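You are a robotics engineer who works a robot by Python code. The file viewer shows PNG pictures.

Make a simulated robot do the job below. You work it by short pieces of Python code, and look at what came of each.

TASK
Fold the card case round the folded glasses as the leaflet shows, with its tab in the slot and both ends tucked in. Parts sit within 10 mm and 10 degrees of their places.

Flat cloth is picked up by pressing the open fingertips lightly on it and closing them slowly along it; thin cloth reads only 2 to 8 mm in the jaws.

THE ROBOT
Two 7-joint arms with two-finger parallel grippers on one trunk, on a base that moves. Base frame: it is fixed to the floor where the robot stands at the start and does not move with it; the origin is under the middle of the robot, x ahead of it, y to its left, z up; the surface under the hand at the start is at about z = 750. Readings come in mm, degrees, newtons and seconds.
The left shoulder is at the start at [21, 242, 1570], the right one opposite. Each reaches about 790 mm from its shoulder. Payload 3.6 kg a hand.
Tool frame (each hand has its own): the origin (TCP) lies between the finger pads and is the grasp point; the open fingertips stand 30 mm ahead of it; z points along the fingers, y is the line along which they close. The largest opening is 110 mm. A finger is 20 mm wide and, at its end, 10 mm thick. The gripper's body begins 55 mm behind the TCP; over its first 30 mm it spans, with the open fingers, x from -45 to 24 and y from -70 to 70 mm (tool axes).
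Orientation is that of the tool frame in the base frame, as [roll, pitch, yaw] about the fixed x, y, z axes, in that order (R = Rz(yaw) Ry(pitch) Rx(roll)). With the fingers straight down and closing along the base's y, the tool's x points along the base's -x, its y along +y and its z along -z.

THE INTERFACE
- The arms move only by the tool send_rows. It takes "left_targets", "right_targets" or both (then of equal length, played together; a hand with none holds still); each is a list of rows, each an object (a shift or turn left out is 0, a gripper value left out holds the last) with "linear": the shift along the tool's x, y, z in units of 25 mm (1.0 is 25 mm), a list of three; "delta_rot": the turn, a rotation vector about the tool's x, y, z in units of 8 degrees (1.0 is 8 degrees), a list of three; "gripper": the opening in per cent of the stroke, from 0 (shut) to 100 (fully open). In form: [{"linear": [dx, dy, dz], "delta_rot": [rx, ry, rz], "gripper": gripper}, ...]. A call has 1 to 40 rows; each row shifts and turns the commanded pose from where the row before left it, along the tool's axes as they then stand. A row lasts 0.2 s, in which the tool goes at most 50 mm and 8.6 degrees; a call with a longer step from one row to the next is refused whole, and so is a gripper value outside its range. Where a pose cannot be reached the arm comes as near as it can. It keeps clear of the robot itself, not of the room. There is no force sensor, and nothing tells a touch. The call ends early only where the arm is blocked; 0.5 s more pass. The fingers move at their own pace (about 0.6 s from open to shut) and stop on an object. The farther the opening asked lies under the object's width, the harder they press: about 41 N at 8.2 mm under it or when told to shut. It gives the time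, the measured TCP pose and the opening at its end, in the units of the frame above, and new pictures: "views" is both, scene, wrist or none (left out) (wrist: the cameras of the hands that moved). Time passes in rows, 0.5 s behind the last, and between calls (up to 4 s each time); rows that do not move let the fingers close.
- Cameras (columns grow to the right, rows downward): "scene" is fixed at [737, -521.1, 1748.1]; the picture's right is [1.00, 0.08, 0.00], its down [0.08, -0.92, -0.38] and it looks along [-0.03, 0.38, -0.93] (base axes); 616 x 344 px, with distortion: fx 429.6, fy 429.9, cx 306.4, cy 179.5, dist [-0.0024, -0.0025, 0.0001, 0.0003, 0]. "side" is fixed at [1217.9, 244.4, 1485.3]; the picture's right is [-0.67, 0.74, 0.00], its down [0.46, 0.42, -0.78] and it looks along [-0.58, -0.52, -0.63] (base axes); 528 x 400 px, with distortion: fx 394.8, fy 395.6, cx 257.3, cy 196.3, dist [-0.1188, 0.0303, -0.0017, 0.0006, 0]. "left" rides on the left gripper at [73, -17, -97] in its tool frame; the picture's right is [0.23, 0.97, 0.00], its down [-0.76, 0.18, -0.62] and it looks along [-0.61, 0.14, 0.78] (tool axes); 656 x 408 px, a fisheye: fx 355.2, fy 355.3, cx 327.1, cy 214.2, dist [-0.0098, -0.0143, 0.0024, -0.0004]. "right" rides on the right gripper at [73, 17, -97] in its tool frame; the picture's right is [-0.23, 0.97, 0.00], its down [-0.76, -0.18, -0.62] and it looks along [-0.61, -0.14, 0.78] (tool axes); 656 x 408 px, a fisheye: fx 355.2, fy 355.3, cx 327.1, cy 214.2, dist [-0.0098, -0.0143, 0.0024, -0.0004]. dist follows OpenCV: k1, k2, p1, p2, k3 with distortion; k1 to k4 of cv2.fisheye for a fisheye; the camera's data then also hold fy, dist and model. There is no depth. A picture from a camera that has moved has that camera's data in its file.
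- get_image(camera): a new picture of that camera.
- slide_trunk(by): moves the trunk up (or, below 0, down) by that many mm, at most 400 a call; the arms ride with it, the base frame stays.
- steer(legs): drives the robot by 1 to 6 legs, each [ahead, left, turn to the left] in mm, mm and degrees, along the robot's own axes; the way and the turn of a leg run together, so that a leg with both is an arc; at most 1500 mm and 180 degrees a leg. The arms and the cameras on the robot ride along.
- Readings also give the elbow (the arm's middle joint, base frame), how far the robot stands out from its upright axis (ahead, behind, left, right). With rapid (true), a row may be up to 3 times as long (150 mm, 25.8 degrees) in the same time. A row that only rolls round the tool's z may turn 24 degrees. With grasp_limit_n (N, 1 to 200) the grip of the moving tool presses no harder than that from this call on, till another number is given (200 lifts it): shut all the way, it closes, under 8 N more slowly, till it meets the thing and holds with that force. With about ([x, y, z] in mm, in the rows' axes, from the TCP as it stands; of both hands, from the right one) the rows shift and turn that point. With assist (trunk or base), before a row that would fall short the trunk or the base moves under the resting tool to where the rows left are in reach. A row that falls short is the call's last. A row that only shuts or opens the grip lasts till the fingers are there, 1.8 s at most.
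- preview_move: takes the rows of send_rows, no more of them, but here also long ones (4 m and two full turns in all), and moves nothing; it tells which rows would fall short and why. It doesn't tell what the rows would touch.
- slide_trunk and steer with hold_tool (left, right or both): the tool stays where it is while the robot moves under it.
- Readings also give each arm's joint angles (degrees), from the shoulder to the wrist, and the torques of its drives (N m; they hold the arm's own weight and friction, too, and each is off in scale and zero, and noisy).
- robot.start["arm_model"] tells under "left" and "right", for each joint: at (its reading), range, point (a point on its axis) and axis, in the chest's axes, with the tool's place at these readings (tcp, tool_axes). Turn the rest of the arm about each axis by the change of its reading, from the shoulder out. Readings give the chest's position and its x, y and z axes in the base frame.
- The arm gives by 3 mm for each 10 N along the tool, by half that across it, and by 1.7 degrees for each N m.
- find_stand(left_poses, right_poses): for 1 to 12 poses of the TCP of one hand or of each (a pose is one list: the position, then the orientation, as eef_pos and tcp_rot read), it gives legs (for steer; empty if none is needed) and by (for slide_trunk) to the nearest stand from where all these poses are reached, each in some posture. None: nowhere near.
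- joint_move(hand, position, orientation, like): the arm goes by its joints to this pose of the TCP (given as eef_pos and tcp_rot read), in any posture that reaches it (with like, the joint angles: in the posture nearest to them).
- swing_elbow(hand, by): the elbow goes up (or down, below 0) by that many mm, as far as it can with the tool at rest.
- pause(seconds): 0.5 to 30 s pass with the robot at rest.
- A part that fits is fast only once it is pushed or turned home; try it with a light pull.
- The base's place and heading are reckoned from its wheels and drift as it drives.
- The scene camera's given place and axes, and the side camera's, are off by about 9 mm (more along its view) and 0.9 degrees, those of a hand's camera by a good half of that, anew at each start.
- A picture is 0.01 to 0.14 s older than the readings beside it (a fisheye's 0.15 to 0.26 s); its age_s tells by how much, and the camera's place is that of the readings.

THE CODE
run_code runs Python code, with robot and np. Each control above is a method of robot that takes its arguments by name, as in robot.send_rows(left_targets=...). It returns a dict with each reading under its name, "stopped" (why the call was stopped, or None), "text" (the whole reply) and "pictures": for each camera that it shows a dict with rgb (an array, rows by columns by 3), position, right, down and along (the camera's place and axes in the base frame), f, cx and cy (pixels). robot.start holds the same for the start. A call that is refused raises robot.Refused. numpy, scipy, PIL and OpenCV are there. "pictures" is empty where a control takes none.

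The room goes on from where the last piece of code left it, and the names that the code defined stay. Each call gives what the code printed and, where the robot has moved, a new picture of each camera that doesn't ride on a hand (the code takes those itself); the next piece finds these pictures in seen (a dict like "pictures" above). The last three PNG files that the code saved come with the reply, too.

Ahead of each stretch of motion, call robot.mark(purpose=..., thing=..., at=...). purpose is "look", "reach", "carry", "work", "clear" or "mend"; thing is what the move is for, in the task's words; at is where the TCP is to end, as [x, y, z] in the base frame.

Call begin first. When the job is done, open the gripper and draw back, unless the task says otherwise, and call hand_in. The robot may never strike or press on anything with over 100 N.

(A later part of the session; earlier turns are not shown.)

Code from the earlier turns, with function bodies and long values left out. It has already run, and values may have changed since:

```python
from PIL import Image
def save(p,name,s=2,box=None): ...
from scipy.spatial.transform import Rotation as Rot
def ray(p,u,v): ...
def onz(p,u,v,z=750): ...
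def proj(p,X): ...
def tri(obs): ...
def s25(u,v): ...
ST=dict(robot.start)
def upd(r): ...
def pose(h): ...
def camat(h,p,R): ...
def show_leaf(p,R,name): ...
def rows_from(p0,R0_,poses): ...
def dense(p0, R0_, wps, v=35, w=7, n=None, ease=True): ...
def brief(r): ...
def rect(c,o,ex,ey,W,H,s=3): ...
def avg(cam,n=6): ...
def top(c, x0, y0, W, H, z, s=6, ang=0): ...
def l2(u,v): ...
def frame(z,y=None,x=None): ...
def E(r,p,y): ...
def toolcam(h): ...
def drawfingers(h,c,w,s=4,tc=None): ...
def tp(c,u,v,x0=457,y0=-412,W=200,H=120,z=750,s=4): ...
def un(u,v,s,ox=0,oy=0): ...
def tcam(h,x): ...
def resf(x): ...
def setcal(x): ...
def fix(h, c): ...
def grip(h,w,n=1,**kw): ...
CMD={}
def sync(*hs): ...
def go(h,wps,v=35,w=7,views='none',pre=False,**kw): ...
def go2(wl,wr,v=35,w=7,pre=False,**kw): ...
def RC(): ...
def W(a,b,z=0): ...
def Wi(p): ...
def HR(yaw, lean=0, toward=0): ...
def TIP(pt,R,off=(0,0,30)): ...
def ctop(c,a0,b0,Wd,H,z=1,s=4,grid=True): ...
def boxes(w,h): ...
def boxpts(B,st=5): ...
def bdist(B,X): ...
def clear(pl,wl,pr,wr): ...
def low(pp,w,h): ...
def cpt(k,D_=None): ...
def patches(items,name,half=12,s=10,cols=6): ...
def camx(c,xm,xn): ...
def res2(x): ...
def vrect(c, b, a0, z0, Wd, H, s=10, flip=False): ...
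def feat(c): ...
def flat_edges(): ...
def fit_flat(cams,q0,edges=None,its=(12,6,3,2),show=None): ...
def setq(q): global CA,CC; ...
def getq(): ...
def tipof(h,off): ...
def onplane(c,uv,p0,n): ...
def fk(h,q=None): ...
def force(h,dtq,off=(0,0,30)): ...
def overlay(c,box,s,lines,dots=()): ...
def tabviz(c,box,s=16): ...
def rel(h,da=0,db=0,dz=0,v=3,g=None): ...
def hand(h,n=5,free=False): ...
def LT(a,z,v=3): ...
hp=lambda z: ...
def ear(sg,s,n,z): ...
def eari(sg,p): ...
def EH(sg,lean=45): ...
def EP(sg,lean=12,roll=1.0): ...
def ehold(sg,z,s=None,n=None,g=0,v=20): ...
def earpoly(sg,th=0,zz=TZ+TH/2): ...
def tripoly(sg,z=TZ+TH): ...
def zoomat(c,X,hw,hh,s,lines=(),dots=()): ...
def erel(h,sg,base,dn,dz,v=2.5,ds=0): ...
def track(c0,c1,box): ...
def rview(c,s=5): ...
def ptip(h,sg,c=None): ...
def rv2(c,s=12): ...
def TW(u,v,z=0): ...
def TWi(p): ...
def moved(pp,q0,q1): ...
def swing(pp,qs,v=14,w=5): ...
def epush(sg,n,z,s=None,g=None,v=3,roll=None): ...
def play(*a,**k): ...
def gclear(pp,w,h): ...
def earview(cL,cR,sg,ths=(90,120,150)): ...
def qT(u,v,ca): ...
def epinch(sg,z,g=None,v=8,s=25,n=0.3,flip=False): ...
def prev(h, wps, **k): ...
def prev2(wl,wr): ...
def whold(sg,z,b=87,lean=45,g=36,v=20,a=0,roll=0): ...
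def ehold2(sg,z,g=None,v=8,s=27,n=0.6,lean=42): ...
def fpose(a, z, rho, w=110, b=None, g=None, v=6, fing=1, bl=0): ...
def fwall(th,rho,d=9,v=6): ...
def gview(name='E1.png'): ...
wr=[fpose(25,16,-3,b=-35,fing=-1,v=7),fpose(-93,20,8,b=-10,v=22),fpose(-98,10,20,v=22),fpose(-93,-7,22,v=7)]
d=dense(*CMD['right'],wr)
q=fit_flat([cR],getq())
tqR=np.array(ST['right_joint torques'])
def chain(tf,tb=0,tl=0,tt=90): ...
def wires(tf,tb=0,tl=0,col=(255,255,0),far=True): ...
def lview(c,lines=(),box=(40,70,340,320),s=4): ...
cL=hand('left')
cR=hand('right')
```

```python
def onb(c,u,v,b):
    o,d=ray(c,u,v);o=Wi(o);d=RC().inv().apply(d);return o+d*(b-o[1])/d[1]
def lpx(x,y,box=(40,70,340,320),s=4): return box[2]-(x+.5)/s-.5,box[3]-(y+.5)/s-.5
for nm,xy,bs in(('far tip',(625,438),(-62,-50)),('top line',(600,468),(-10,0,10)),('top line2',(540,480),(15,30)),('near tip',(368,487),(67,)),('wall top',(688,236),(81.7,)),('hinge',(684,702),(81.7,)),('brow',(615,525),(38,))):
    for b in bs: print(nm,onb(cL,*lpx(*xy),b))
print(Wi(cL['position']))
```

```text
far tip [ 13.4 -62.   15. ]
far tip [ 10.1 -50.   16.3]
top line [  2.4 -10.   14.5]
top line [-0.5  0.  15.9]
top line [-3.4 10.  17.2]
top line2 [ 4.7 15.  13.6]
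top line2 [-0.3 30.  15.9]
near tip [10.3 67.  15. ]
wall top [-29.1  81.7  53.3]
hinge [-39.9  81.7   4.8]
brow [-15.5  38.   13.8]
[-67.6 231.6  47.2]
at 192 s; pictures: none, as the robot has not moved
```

```python
r=go('right',[fwall(t,3,d=d,v=6) for t,d in((118,10.5),(130,10),(142,9.5))]+[fwall(152,3,d=9,v=4)])
cL=hand('left');cR=hand('right')
Image.fromarray(lview(cL,wires(150,far=False))).save('L.png');save(cR,'R.png',2)
print(Wi(cR['tp'][0]+cR['tp'][1].apply([0,55,30])),Wi(CMD['right'][0]+CMD['right'][1].apply([0,55,30])),force('right',np.array(ST['right_joint torques'])-tqR))
```

```text
t194.1 right [ 832.2 -217.6  802. ] [-177.2, -0.3, 76.1] g 110.1 err [ 0.2  0.1 -1.6] [ 0.2 -0.3 -0.1] 
    q [31.6, 11.3, -43.8, 99.0, 73.7, -135.0, 7.3] tq [11.34, -0.79, 3.17, 5.11, -0.26, 0.0, -0.19]
[-5.2 38.1 20.6] [-5.  38.  20.7] [-1.6 -0.9 -2.4]
at 194 s; pictures: scene, side, L.png, R.png
```

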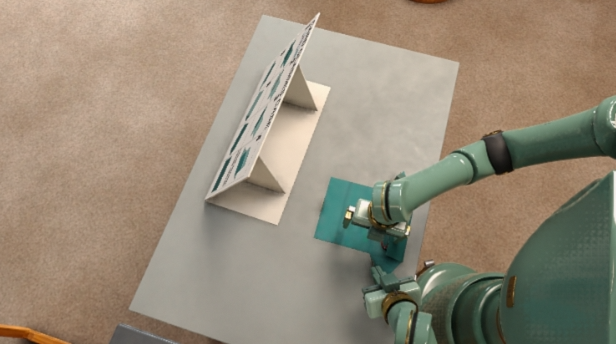

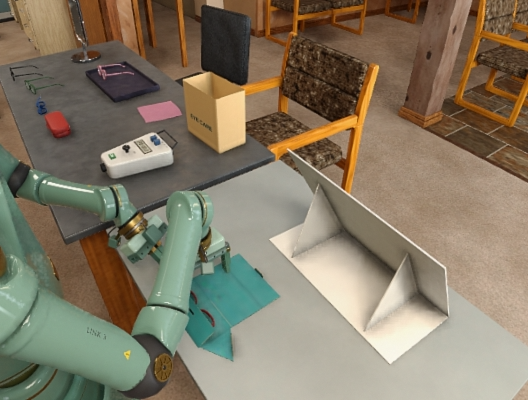

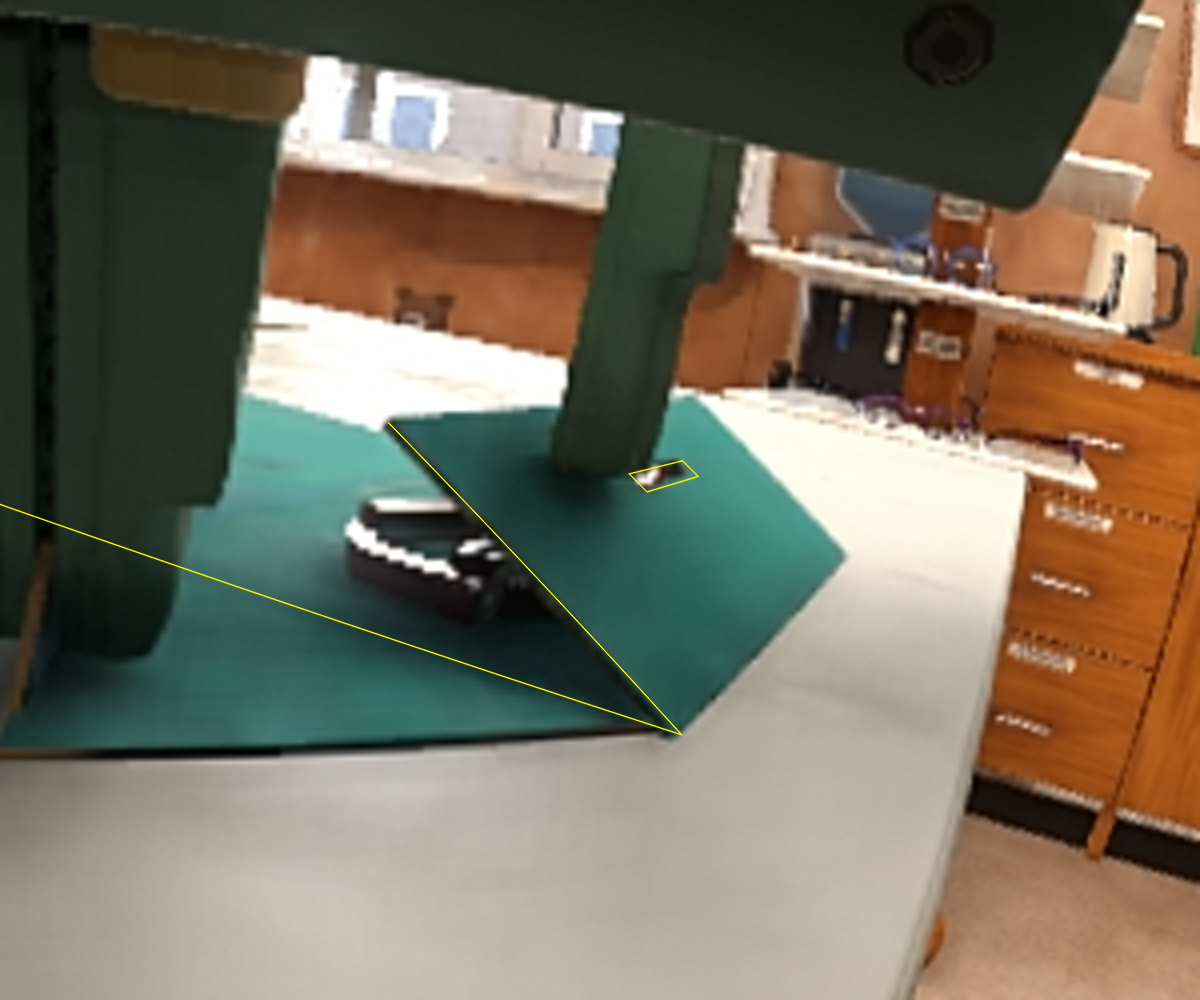

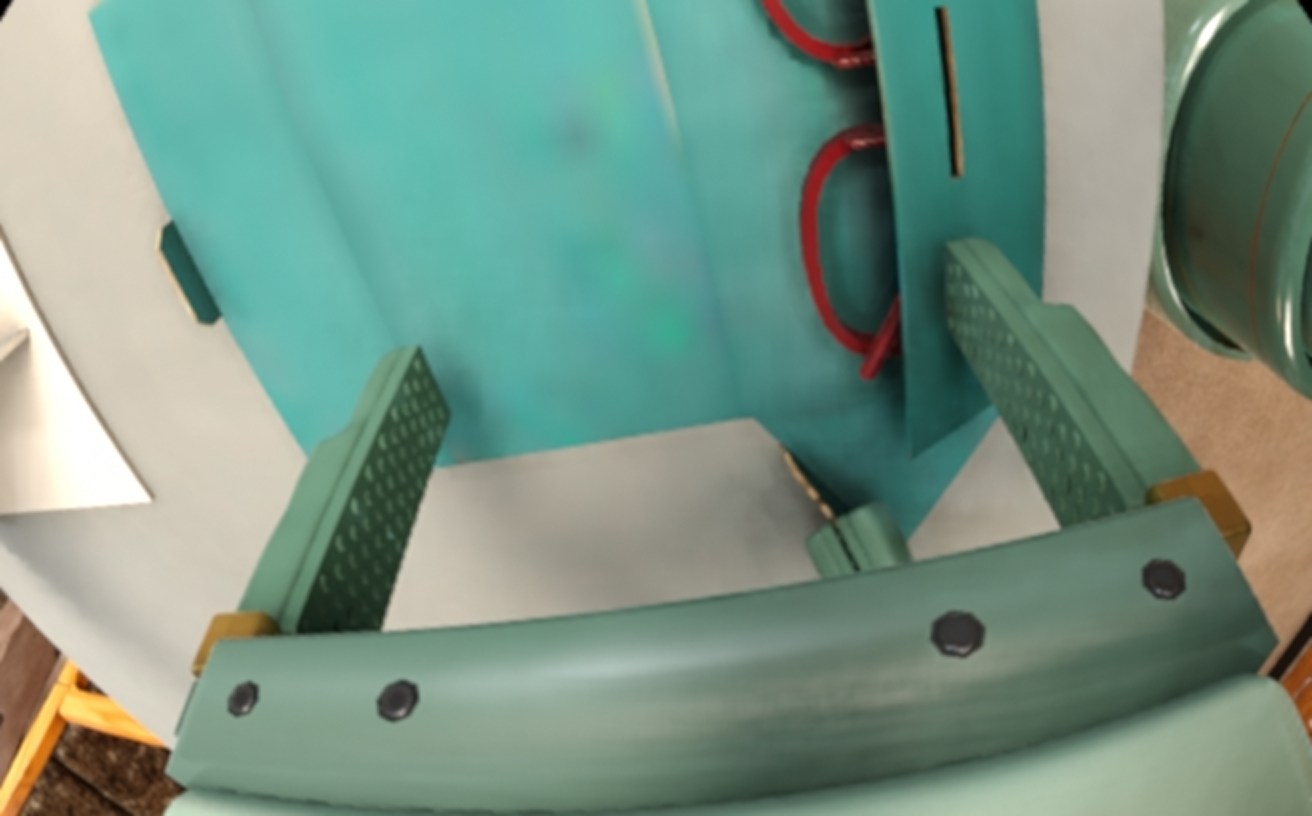

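```python
def tabpose(tb,tl,dz=0,g=None,v=8,b=0,tilt=None):
    c=chain(0,tb,tl);lam=tb+tl;t=np.radians(lam);nrm=np.array([-np.sin(t),np.cos(t)])
    p=c['E']+nrm*(2.8+dz);return fpose(p[0],p[1],lam if tilt is None else tilt,w=0,b=b,g=g,v=v)
wr=[fwall(t,3,d=d,v=v) for t,d,v in((138,8.5,8),(120,7,12),(100,5.5,12),(80,4,10))]+[fpose(-50,64,2,v=12),(*tabpose(0,0,62,b=25)[:2],None,40),]
wr[-1]=fpose(40,64,0,b=20,g=22,v=40)
wr+=[tabpose(0,0,22,v=35)]
r=go('right',wr,pre=True)
robot.mark(purpose='reach',thing='tab, to lift the back wall and lid',at=tabpose(0,0)[0].round().tolist())
r=go('right',wr)
cL=hand('left');cR=hand('right',free=True)
Image.fromarray(lview(cL,wires(80,far=False)+wires(90,far=False,col=(255,0,0)))).save('L.png')
Image.fromarray(overlay(cR,np.array([150,0,520,300]),3,wires(80))).save('R.png')
```

```text
PRE: every row is in reach
t197.3 right [ 721.3 -151.1  804.8] [-180.0, 0.0, 76.0] g 55.7 err [ 1.6 -0.1 -1.2] [ 0.   0.  -0.2] 
    q [51.2, 9.0, -43.9, 65.8, 73.6, -117.1, -16.3] tq [16.32, -0.8, 3.29, 4.41, 0.05, -0.09, -0.14]
at 198 s; pictures: scene, side, L.png, R.png
```

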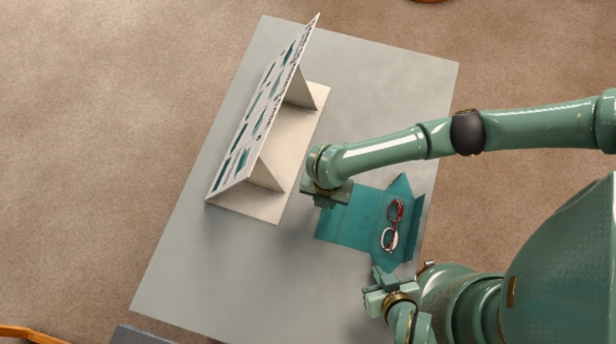

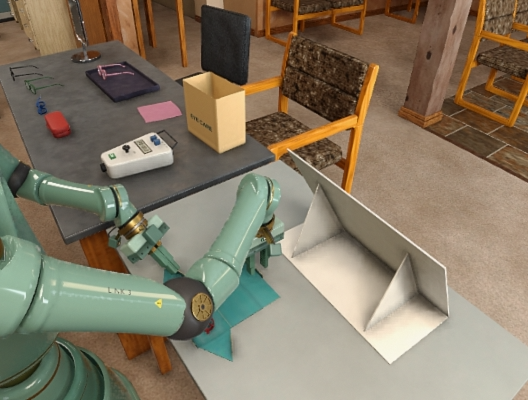

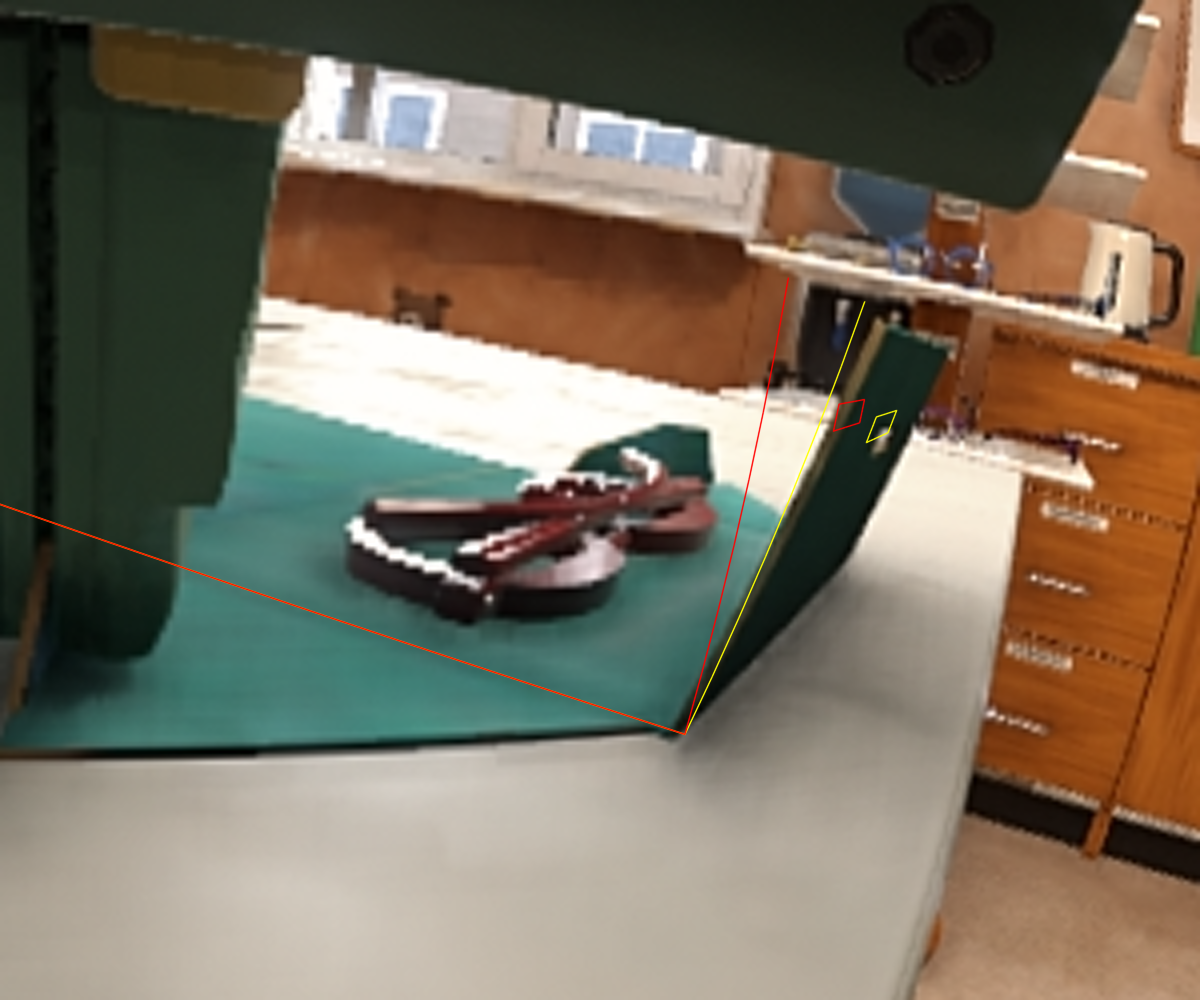

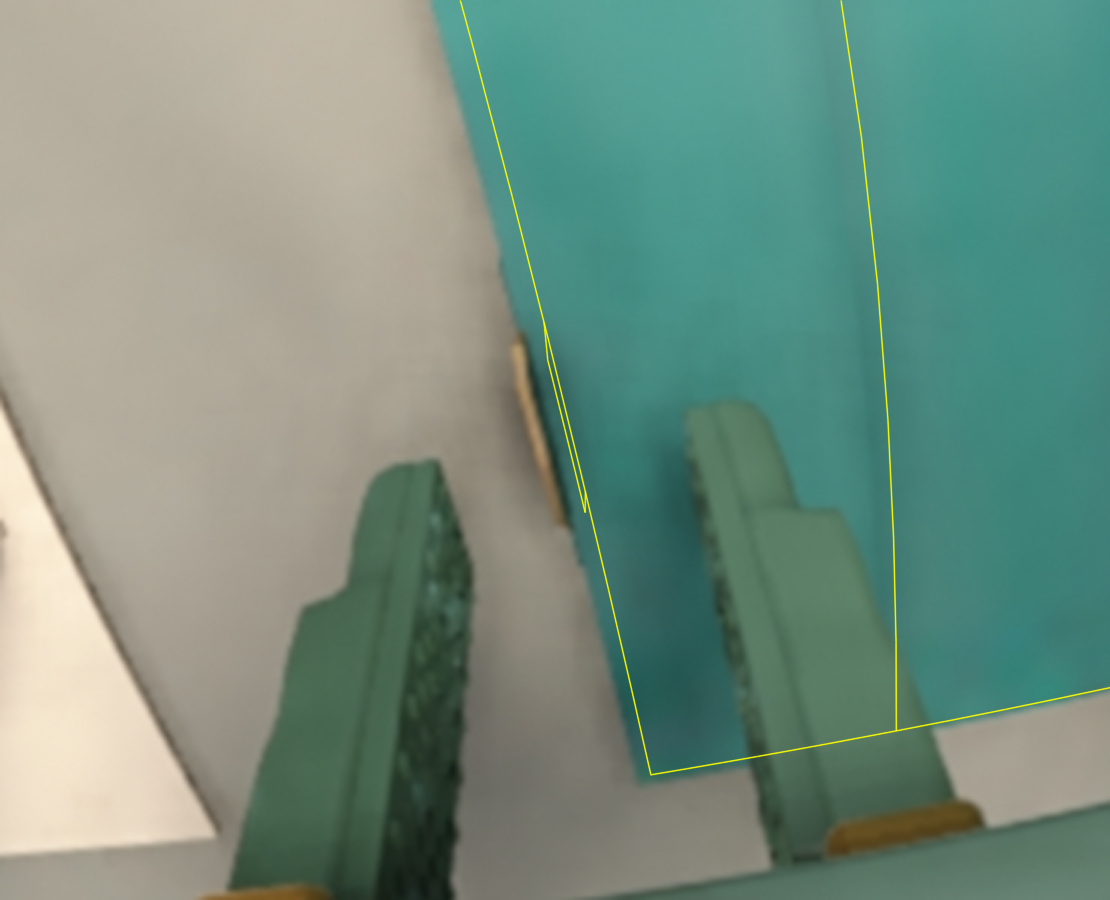

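```python
r=robot.get_image(camera='right');print({k:v for k,v in r.items() if 'width' in k})
cR=hand('right',free=True)
ed=[e for e in flat_edges() if e[0][0]>-50]
q=fit_flat([cR],getq(),edges=ed);print(q-getq());q_old=getq();setq(q)
Image.fromarray(zoomat(cR,W(173,0,5),45,70,7,wires(77))).save('E1.png');save(cR,'R.png',2)
print(Wi(cR['tp'][0]+cR['tp'][1].apply([0,0,30])),Wi(CMD['right'][0]+CMD['right'][1].apply([0,0,30])))
```

```text
{}
fit [884.98, -190.81, -193.27] n 80 rms px 0.36
[-3.   1.5  0.5]
[169.4  -0.6  25.8] [170.   -0.8  26. ]
at 198 s; pictures: E1.png, R.png
```

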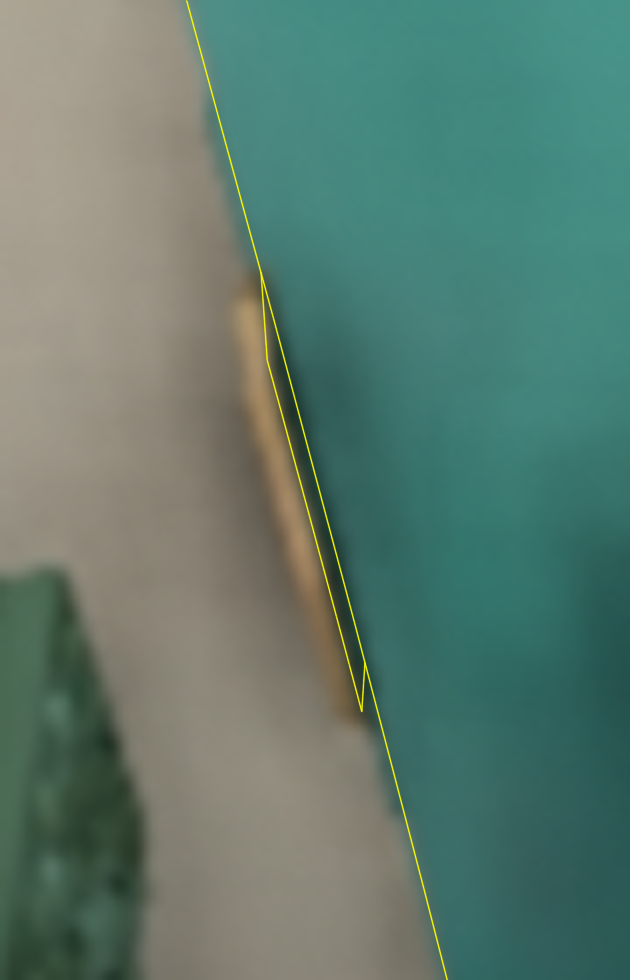

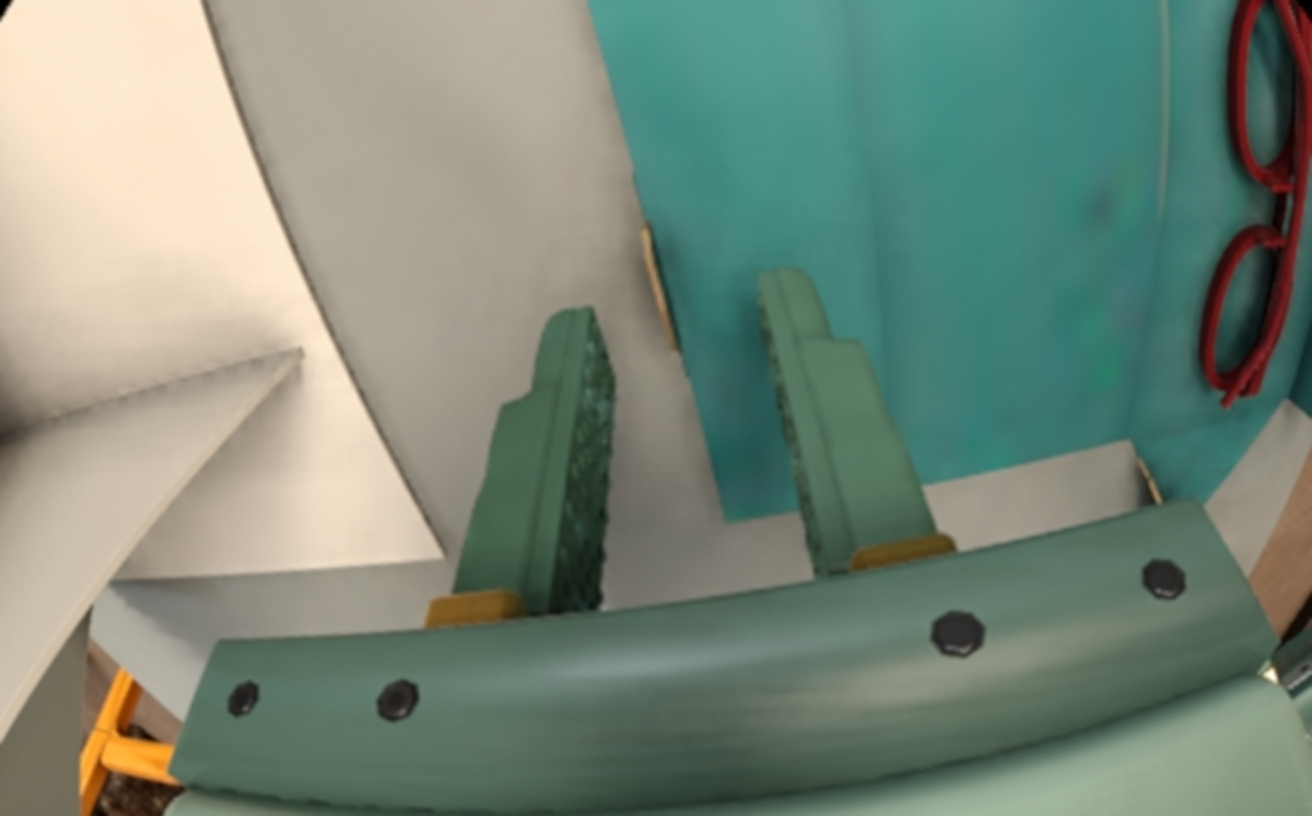

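```python
def tabpose(tb,tl,dz=0,g=None,v=8,b=0,tilt=None,dr=1.2):
    c=chain(0,tb,tl);lam=tb+tl;t=np.radians(lam);nrm=np.array([-np.sin(t),np.cos(t)]);u=np.array([np.cos(t),np.sin(t)])
    p=c['E']+nrm*(2.8+dz)+u*dr;return fpose(p[0],p[1],lam if tilt is None else tilt,w=0,b=b,g=g,v=v)
r=go('right',[tabpose(0,0,6,g=20,v=10),tabpose(0,0,0,v=4)])
grip('right',0,2)
lift=[tabpose(1,8,v=8,dr=.6),tabpose(10,12,v=12,dr=.4),tabpose(20,15,v=14,dr=.2),tabpose(30,17,v=14,dr=.2),tabpose(40,18,v=12,dr=.2)]
r=go('right',lift,w=6,pre=True)
robot.mark(purpose='work',thing='back wall of the card case, lifted by the tab',at=lift[-1][0].round().tolist())
r=go('right',lift,w=6)
cL=hand('left');cR=hand('right')
save(cL,'L.png',2);Image.fromarray(overlay(cR,np.array([0,0,656,408]),2,wires(77,40,18))).save('R.png')
```

```text
t199.6 right [ 716.  -151.1  782.6] [180.0, -0.2, 76.5] g 19.5 err [ 0.9 -0.4 -1.4] [ 0.2 -0.  -0.2] 
    q [51.7, 7.6, -45.0, 60.0, 69.8, -110.6, -21.8] tq [15.64, -0.11, 3.31, 4.98, -0.13, 0.03, -0.15]
t 204.9 stopped None
 left [847.6, -322.2, 780.2] [179.8, 42.9, -73.6] g0.3 q[18.8, 25.6, -52.8, 109.3, 44.3, -61.0, 11.2]
 right [716.3, -151.3, 782.6] [179.9, -0.1, 76.6] g0.8 q[51.7, 7.6, -45.0, 60.0, 69.9, -110.7, -21.8]
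PRE: every row is in reach
t207.6 right [ 784.2 -166.8  864.5] [-121.8, -0.3, 76.8] g 0.8 err [-0.9  0.4  0. ] [0.3 0.1 0.1] 
    q [26.5, 29.5, -57.8, 116.5, 5.1, -86.5, 1.3] tq [7.25, 0.31, 2.86, 5.22, -0.07, 0.14, -0.22]
at 208 s; pictures: scene, side, L.png, R.png
```

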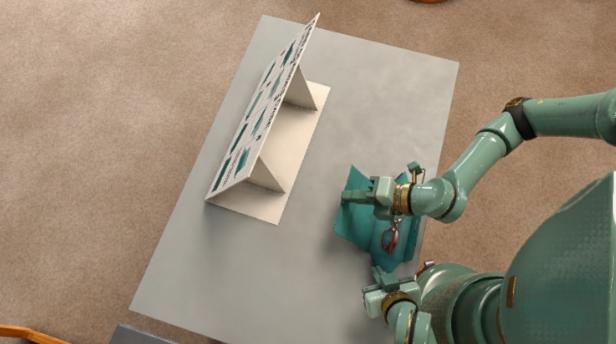

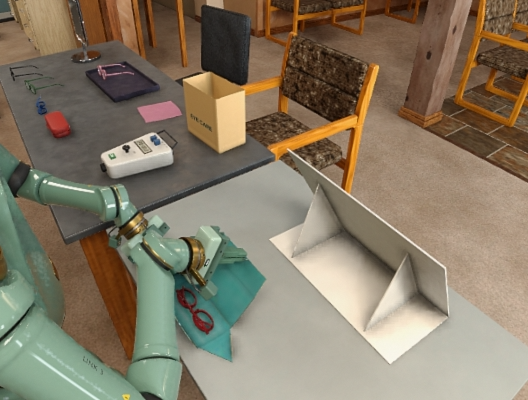

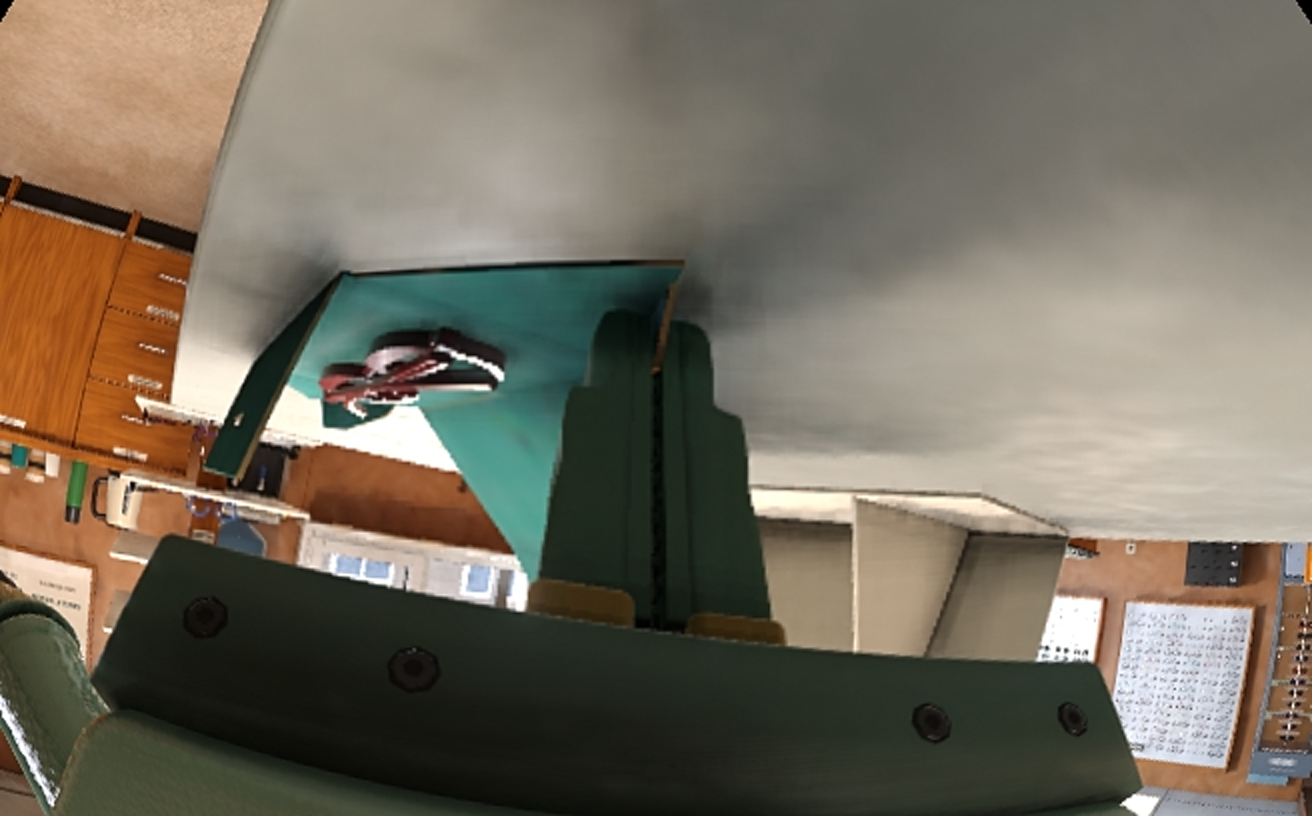

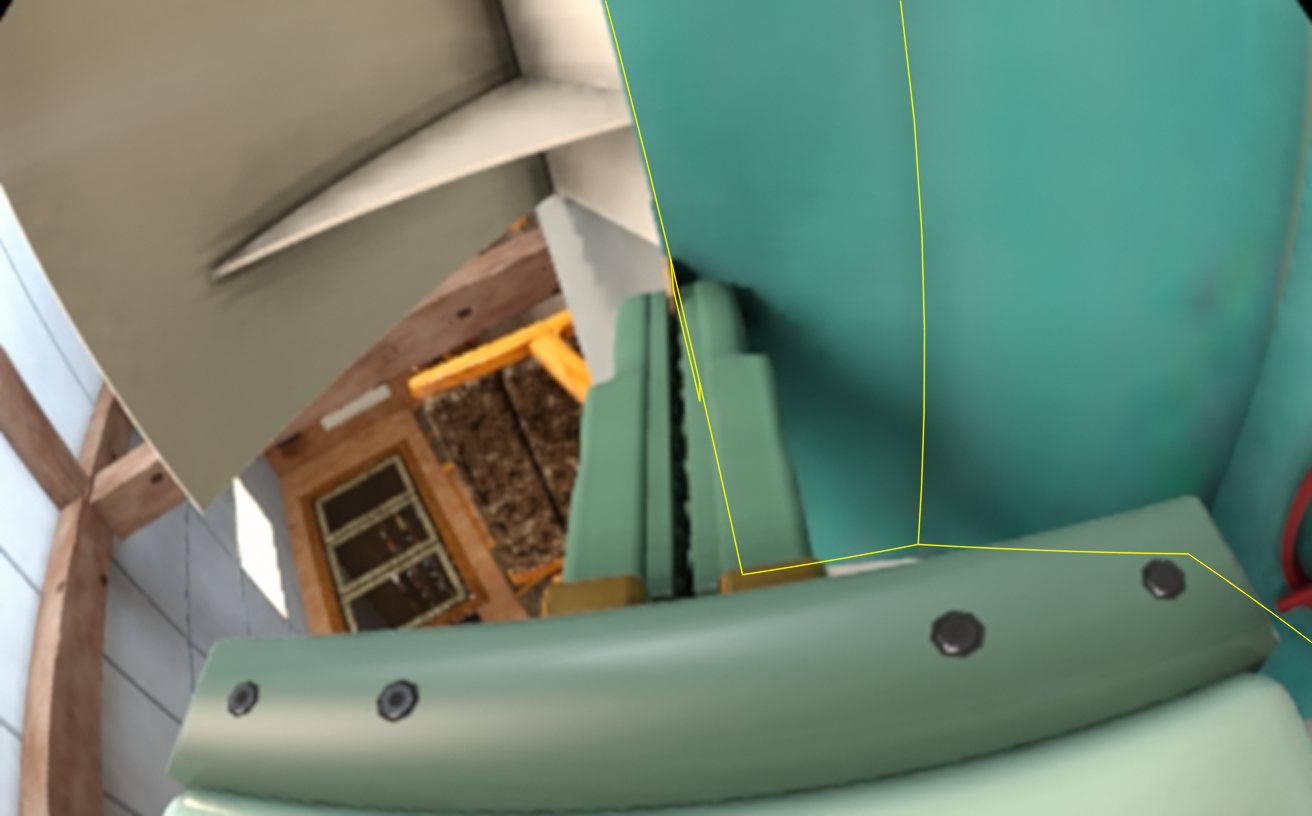

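```python
r=go('right',[tabpose(30,14,v=14,dr=.2),tabpose(19,11,v=12,dr=.2)],w=6)
robot.mark(purpose='clear',thing='tab',at=tabpose(19,11,18)[0].round().tolist())
grip('right',18)
r=go('right',[tabpose(19,11,16,v=9,tilt=22)],w=6)
cL=hand('left');cR=hand('right',free=True)
save(cL,'L.png',2);Image.fromarray(overlay(cR,np.array([0,0,656,408]),2,wires(77,19,11)+wires(77,14,8,col=(255,0,0)))).save('R.png')
```

```text
t209.0 right [ 742.6 -157.3  830.3] [-150.0, -0.3, 76.5] g 0.8 err [-0.4  0.  -1.5] [ 0.3 -0.1 -0.2] 
    q [36.8, 20.4, -48.2, 99.5, 44.1, -100.8, -10.7] tq [10.81, -0.65, 3.28, 5.32, 0.25, 0.59, -0.17]
t 210.5 stopped None
 left [847.9, -321.8, 779.0] [179.8, 42.9, -73.9] g0.3 q[18.9, 25.7, -52.9, 109.3, 44.6, -60.9, 10.8]
 right [743.1, -156.6, 831.0] [-149.9, -0.3, 76.6] g18.1 q[36.9, 20.3, -48.1, 99.4, 44.1, -100.7, -10.7]
t211.6 right [ 744.8 -156.3  847.9] [-157.8, -0.2, 76.7] g 18.1 err [-1.5  1.8 -0.1] [ 0.2  0.1 -0. ] 
    q [39.7, 18.0, -44.5, 98.1, 57.0, -112.9, -8.9] tq [12.41, 0.1, 4.37, 4.55, -0.27, -0.06, -0.14]
at 212 s; pictures: scene, side, L.png, R.png
```

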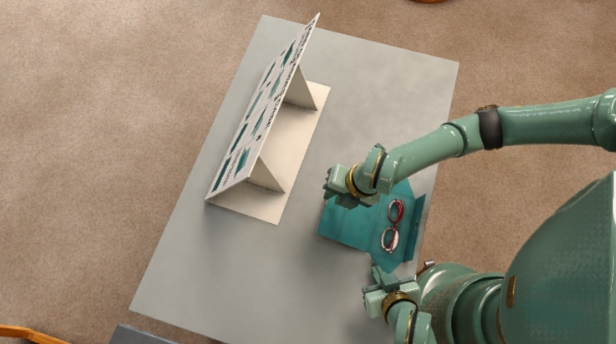

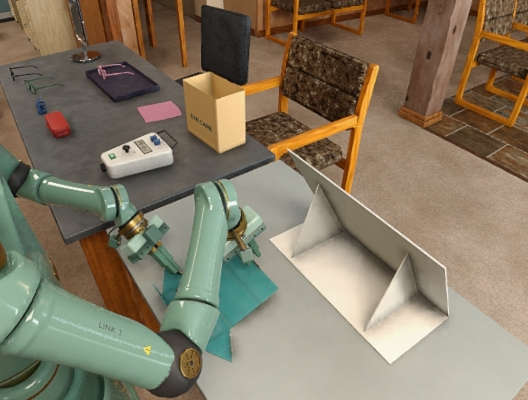

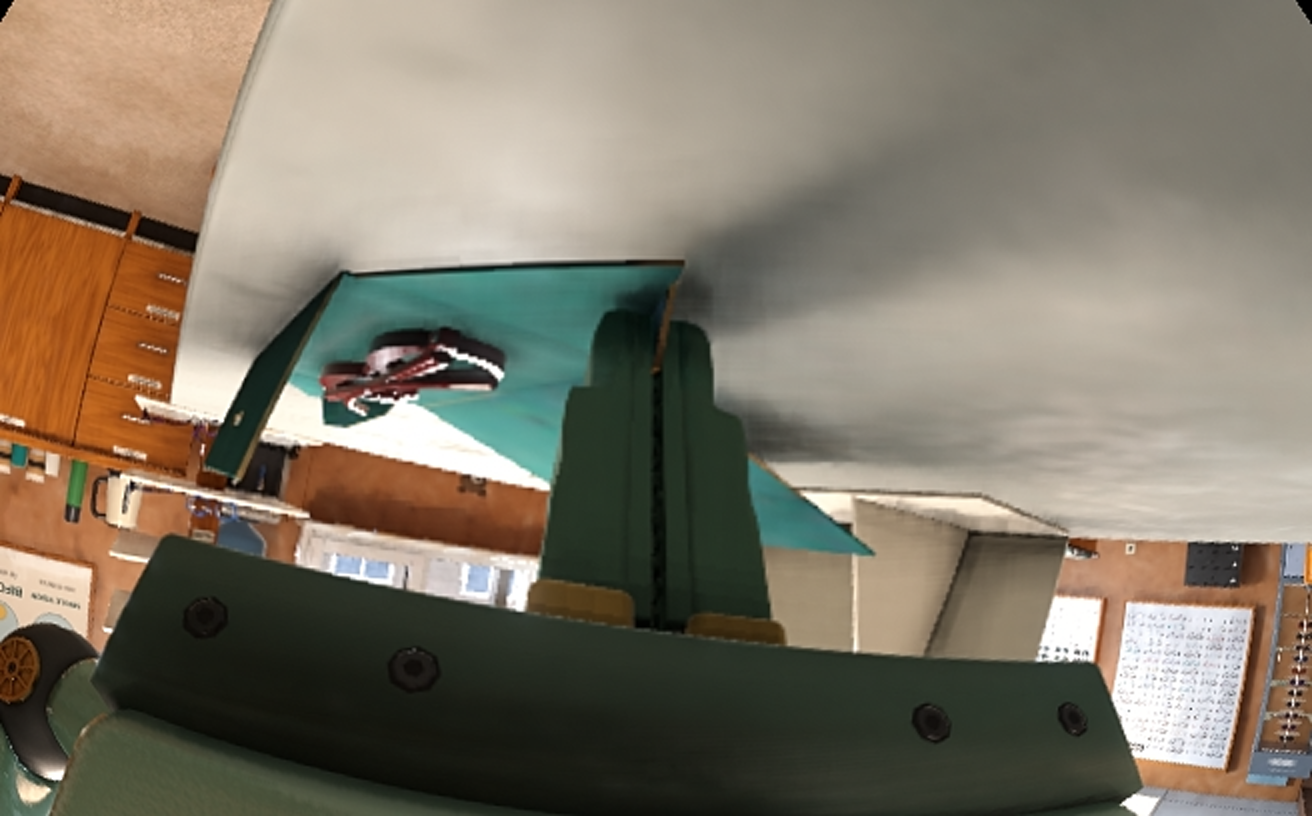

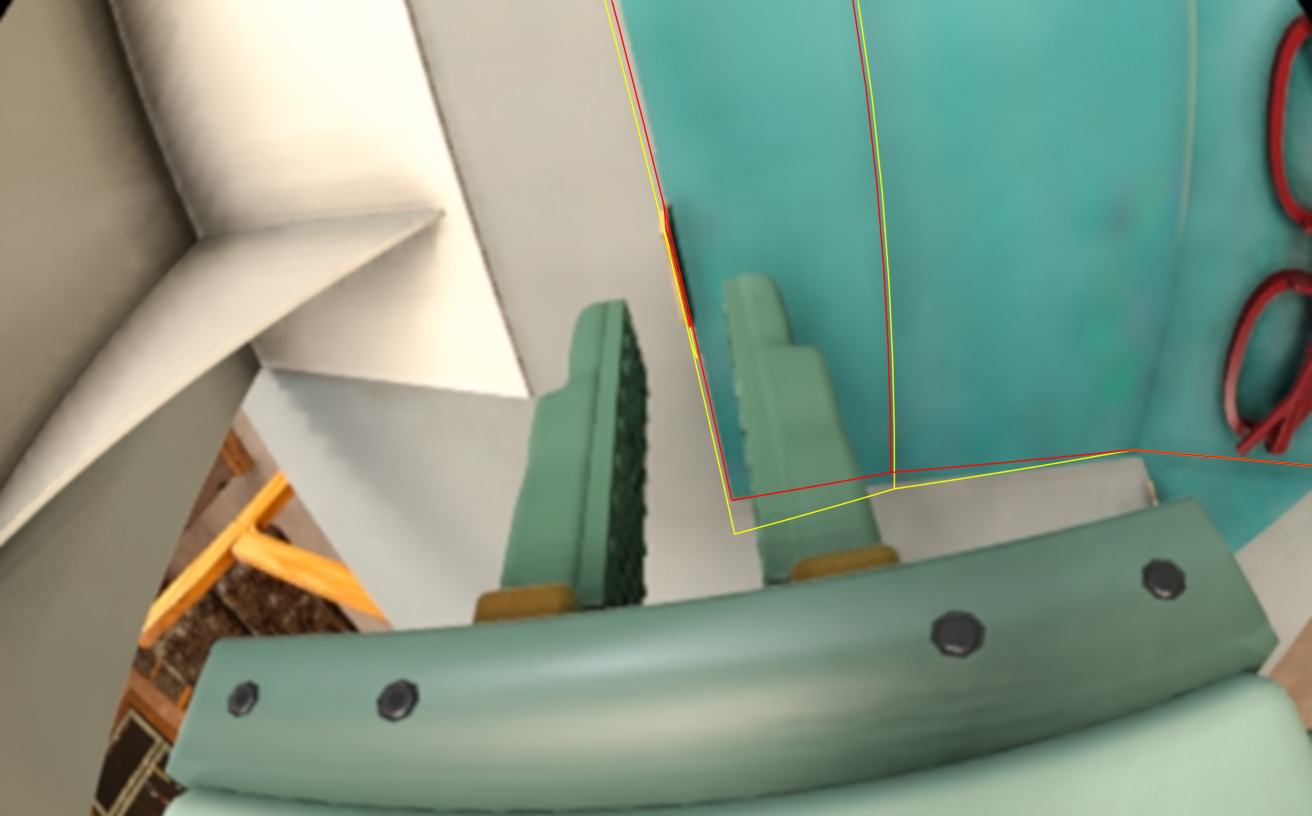

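```python
print(onb(cL,437,277,81.7),onb(cL,375,227,81.7),onb(cL,400,245,81.7),onb(cL,274,241,-81.7),onb(cL,205,201,-81.7))
Image.fromarray(lview(cL,wires(77,13,6)+wires(77,16,8,col=(255,0,0)),box=(80,110,480,310),s=4)).save('L.png')
```

```text
[162.6  81.7  37.9] [87.3 81.7 14.1] [113.3  81.7  21. ] [113.5 -81.7  22.2] [ 33.1 -81.7  -0. ]
at 212 s; pictures: L.png
```

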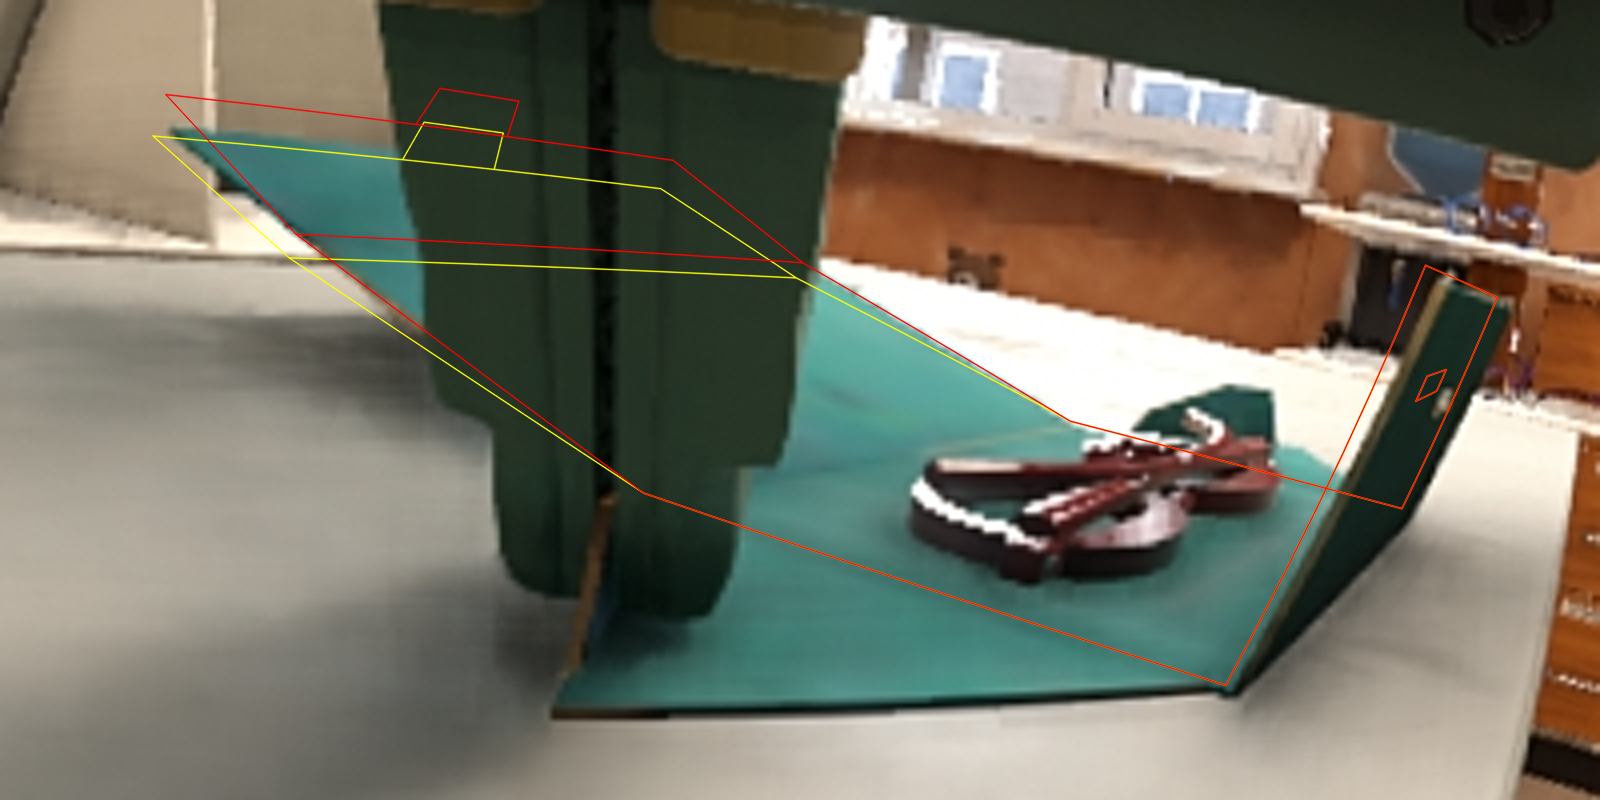

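```python
def opose(a,z,rho,w,b=25,g=None,v=10):
    # outer tip corner of the front finger at (a,z)
    R=Rot.from_rotvec(RC().apply([0,-1,0])*rho,degrees=True)*HR(-90);return (TIP((a,b,z),R,(0,w/2+10,30)),R,g,v)
def edgep(tb,tl,rho,w=18,d=11,v=12,g=None):
    c=chain(0,tb,tl);r=np.radians(rho);p=c['E']+d*np.array([np.sin(r),-np.cos(r)])+[.5,0];return opose(*p,rho,w,v=v,g=g)
def facep(tb,tl,w,r=37,v=14,g=None):
    c=chain(0,tb,tl);t=np.radians(tb+tl);p=c['A']+r*np.array([np.cos(t),np.sin(t)]);return opose(*p,0,w,v=v,g=g)
wr=[opose(172,58,4,18,b=16,v=18),opose(175,45,-5,18,v=12),opose(172,27,-5,18,v=8)]
push=[edgep(14,6,-5,v=4),edgep(24,9,-5,v=12),edgep(38,15,-3,v=16),edgep(55,22,0,v=18),edgep(70,27,0,d=12,v=18),facep(85,31,18,v=18),facep(97,36,18,v=14)]
r=go('right',wr+push,pre=True)
print([TWi(x[0]).round().tolist() for x in wr+push])
print([clear(pose('left'),0,x[:2],18).min() for x in wr+push])
robot.mark(purpose='work',thing='back wall of the card case',at=push[-1][0].round().tolist())
r=go('right',wr+push)
cL=hand('left');cR=hand('right')
save(cL,'L.png',2);Image.fromarray(overlay(cR,np.array([0,0,656,408]),2,wires(77,97,36))).save('R.png')
```

```text
PRE: every row is in reach
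[[-260.0, 13.0, 89.0], [-267.0, 4.0, 73.0], [-264.0, 4.0, 55.0], [-260.0, 4.0, 56.0], [-250.0, 4.0, 79.0], [-227.0, 5.0, 110.0], [-189.0, 5.0, 137.0], [-153.0, 6.0, 147.0], [-121.0, 6.0, 147.0], [-95.0, 7.0, 140.0]]
[np.float64(130.0), np.float64(129.0), np.float64(123.0), np.float64(121.0), np.float64(122.0), np.float64(124.0), np.float64(122.0), np.float64(114.0), np.float64(103.0), np.float64(89.0)]
t216.2 right [ 855.  -208.6  890.2] [-179.8, 0.0, 76.9] g 18.1 err [-0.7  1.   0. ] [0.  0.2 0.2] 
    q [53.0, 25.8, -61.8, 112.5, 106.1, -137.5, 32.2] tq [11.89, -0.04, 5.14, 2.59, -0.02, 0.11, -0.12]
at 216 s; pictures: scene, side, L.png, R.png
```

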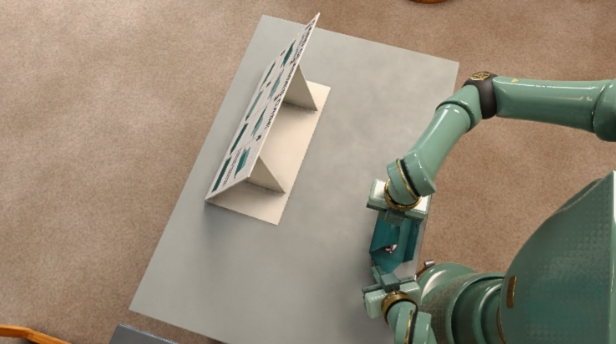

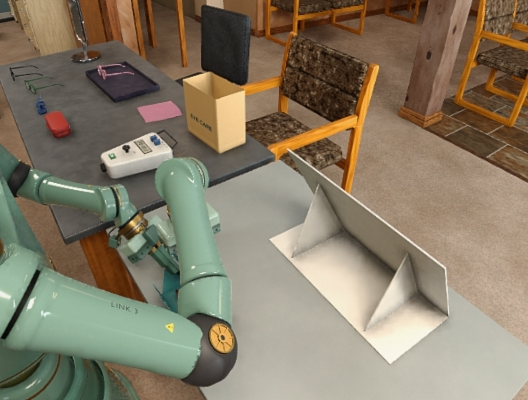

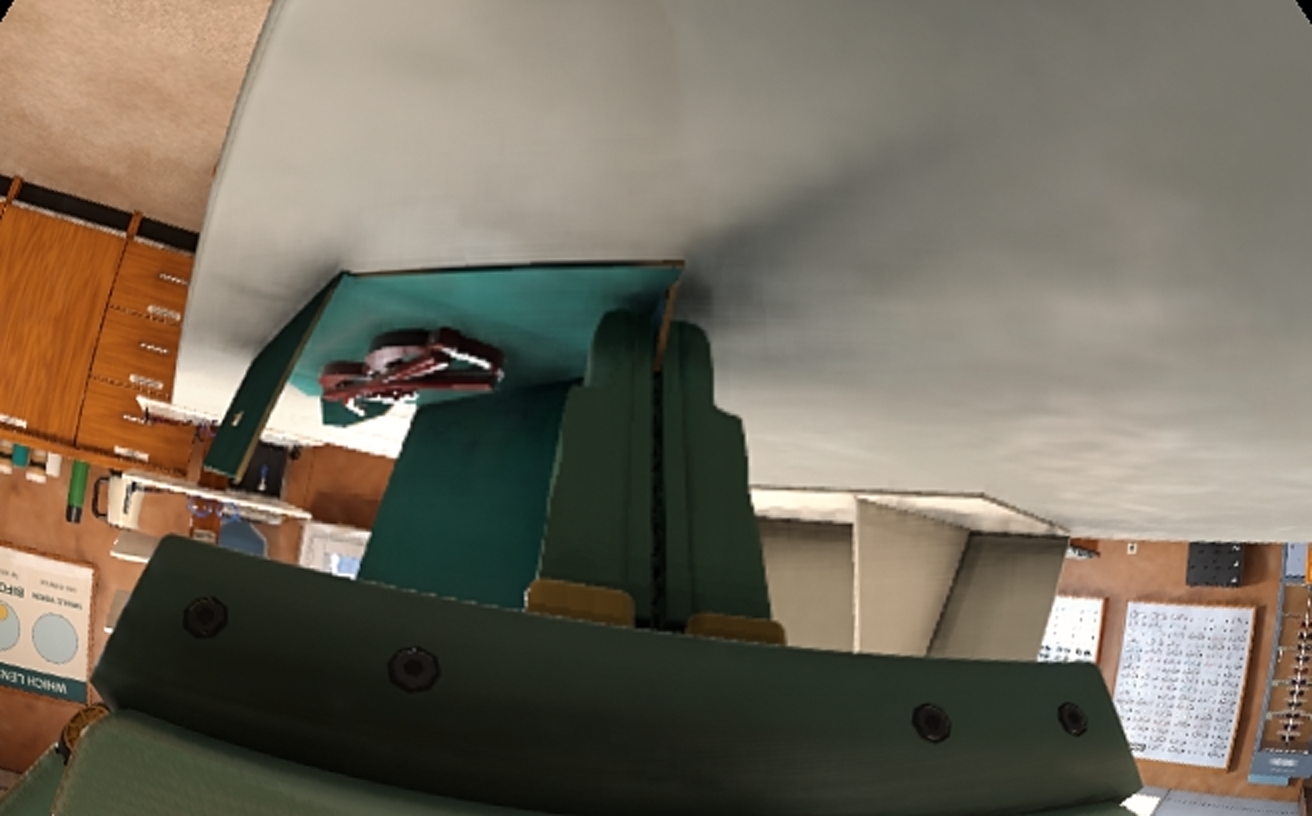

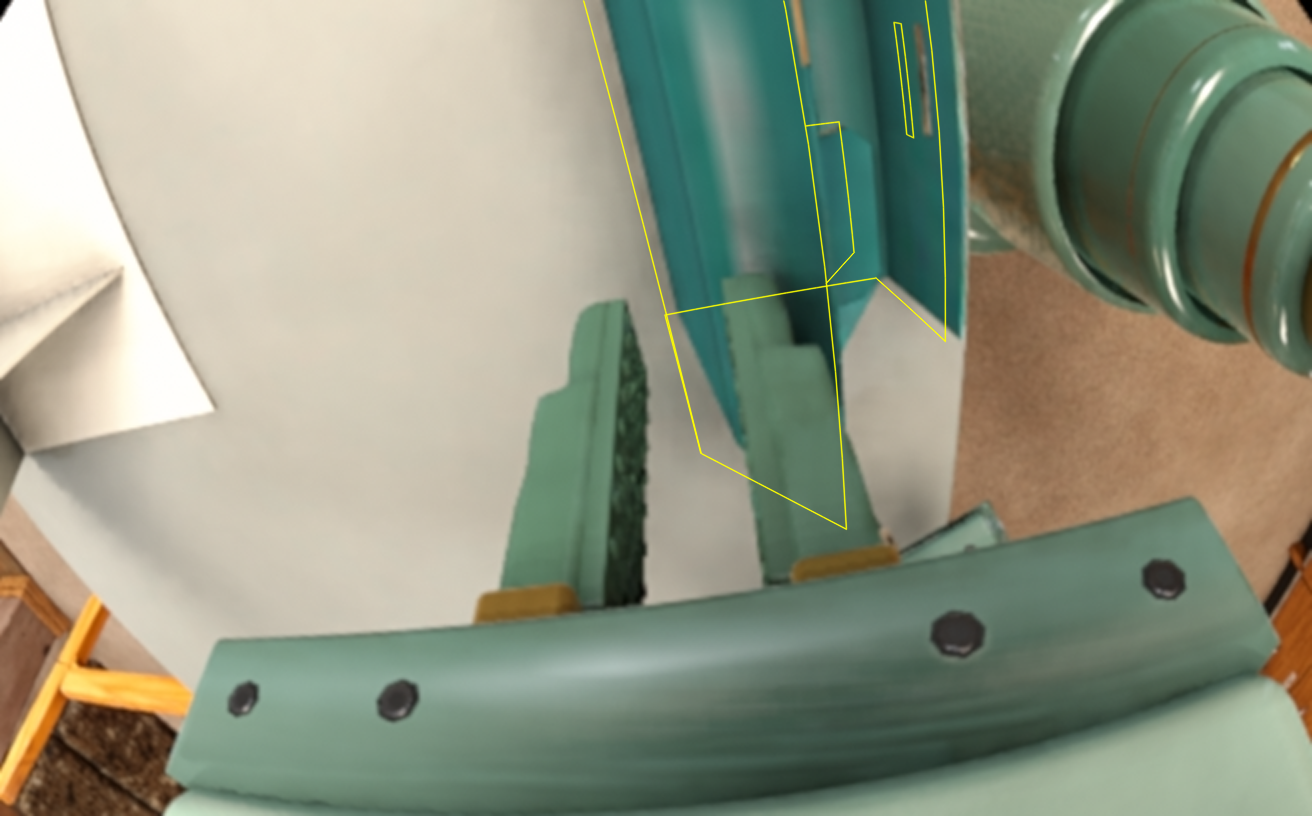

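```python
cL=hand('left',10);cR=hand('right',8)
patches([(cL,(341.5,131),'apex'),(cL,(172,136),'Fnear'),(cL,(127,181),'Ffar'),(cL,(208,203),'Bfar'),(cL,(117,240),'topnear'),(cL,(103,234),'topfar'),(cL,(181,289),'backfar'),(cL,(118,209),'slot'),
(cR,(442,139),'Fnear'),(cR,(481,168),'topnear'),(cR,(372,224),'A'),(cR,(403,32),'tab')],'E1.png',half=12,s=10)
```

```text
at 216 s; pictures: E1.png
```

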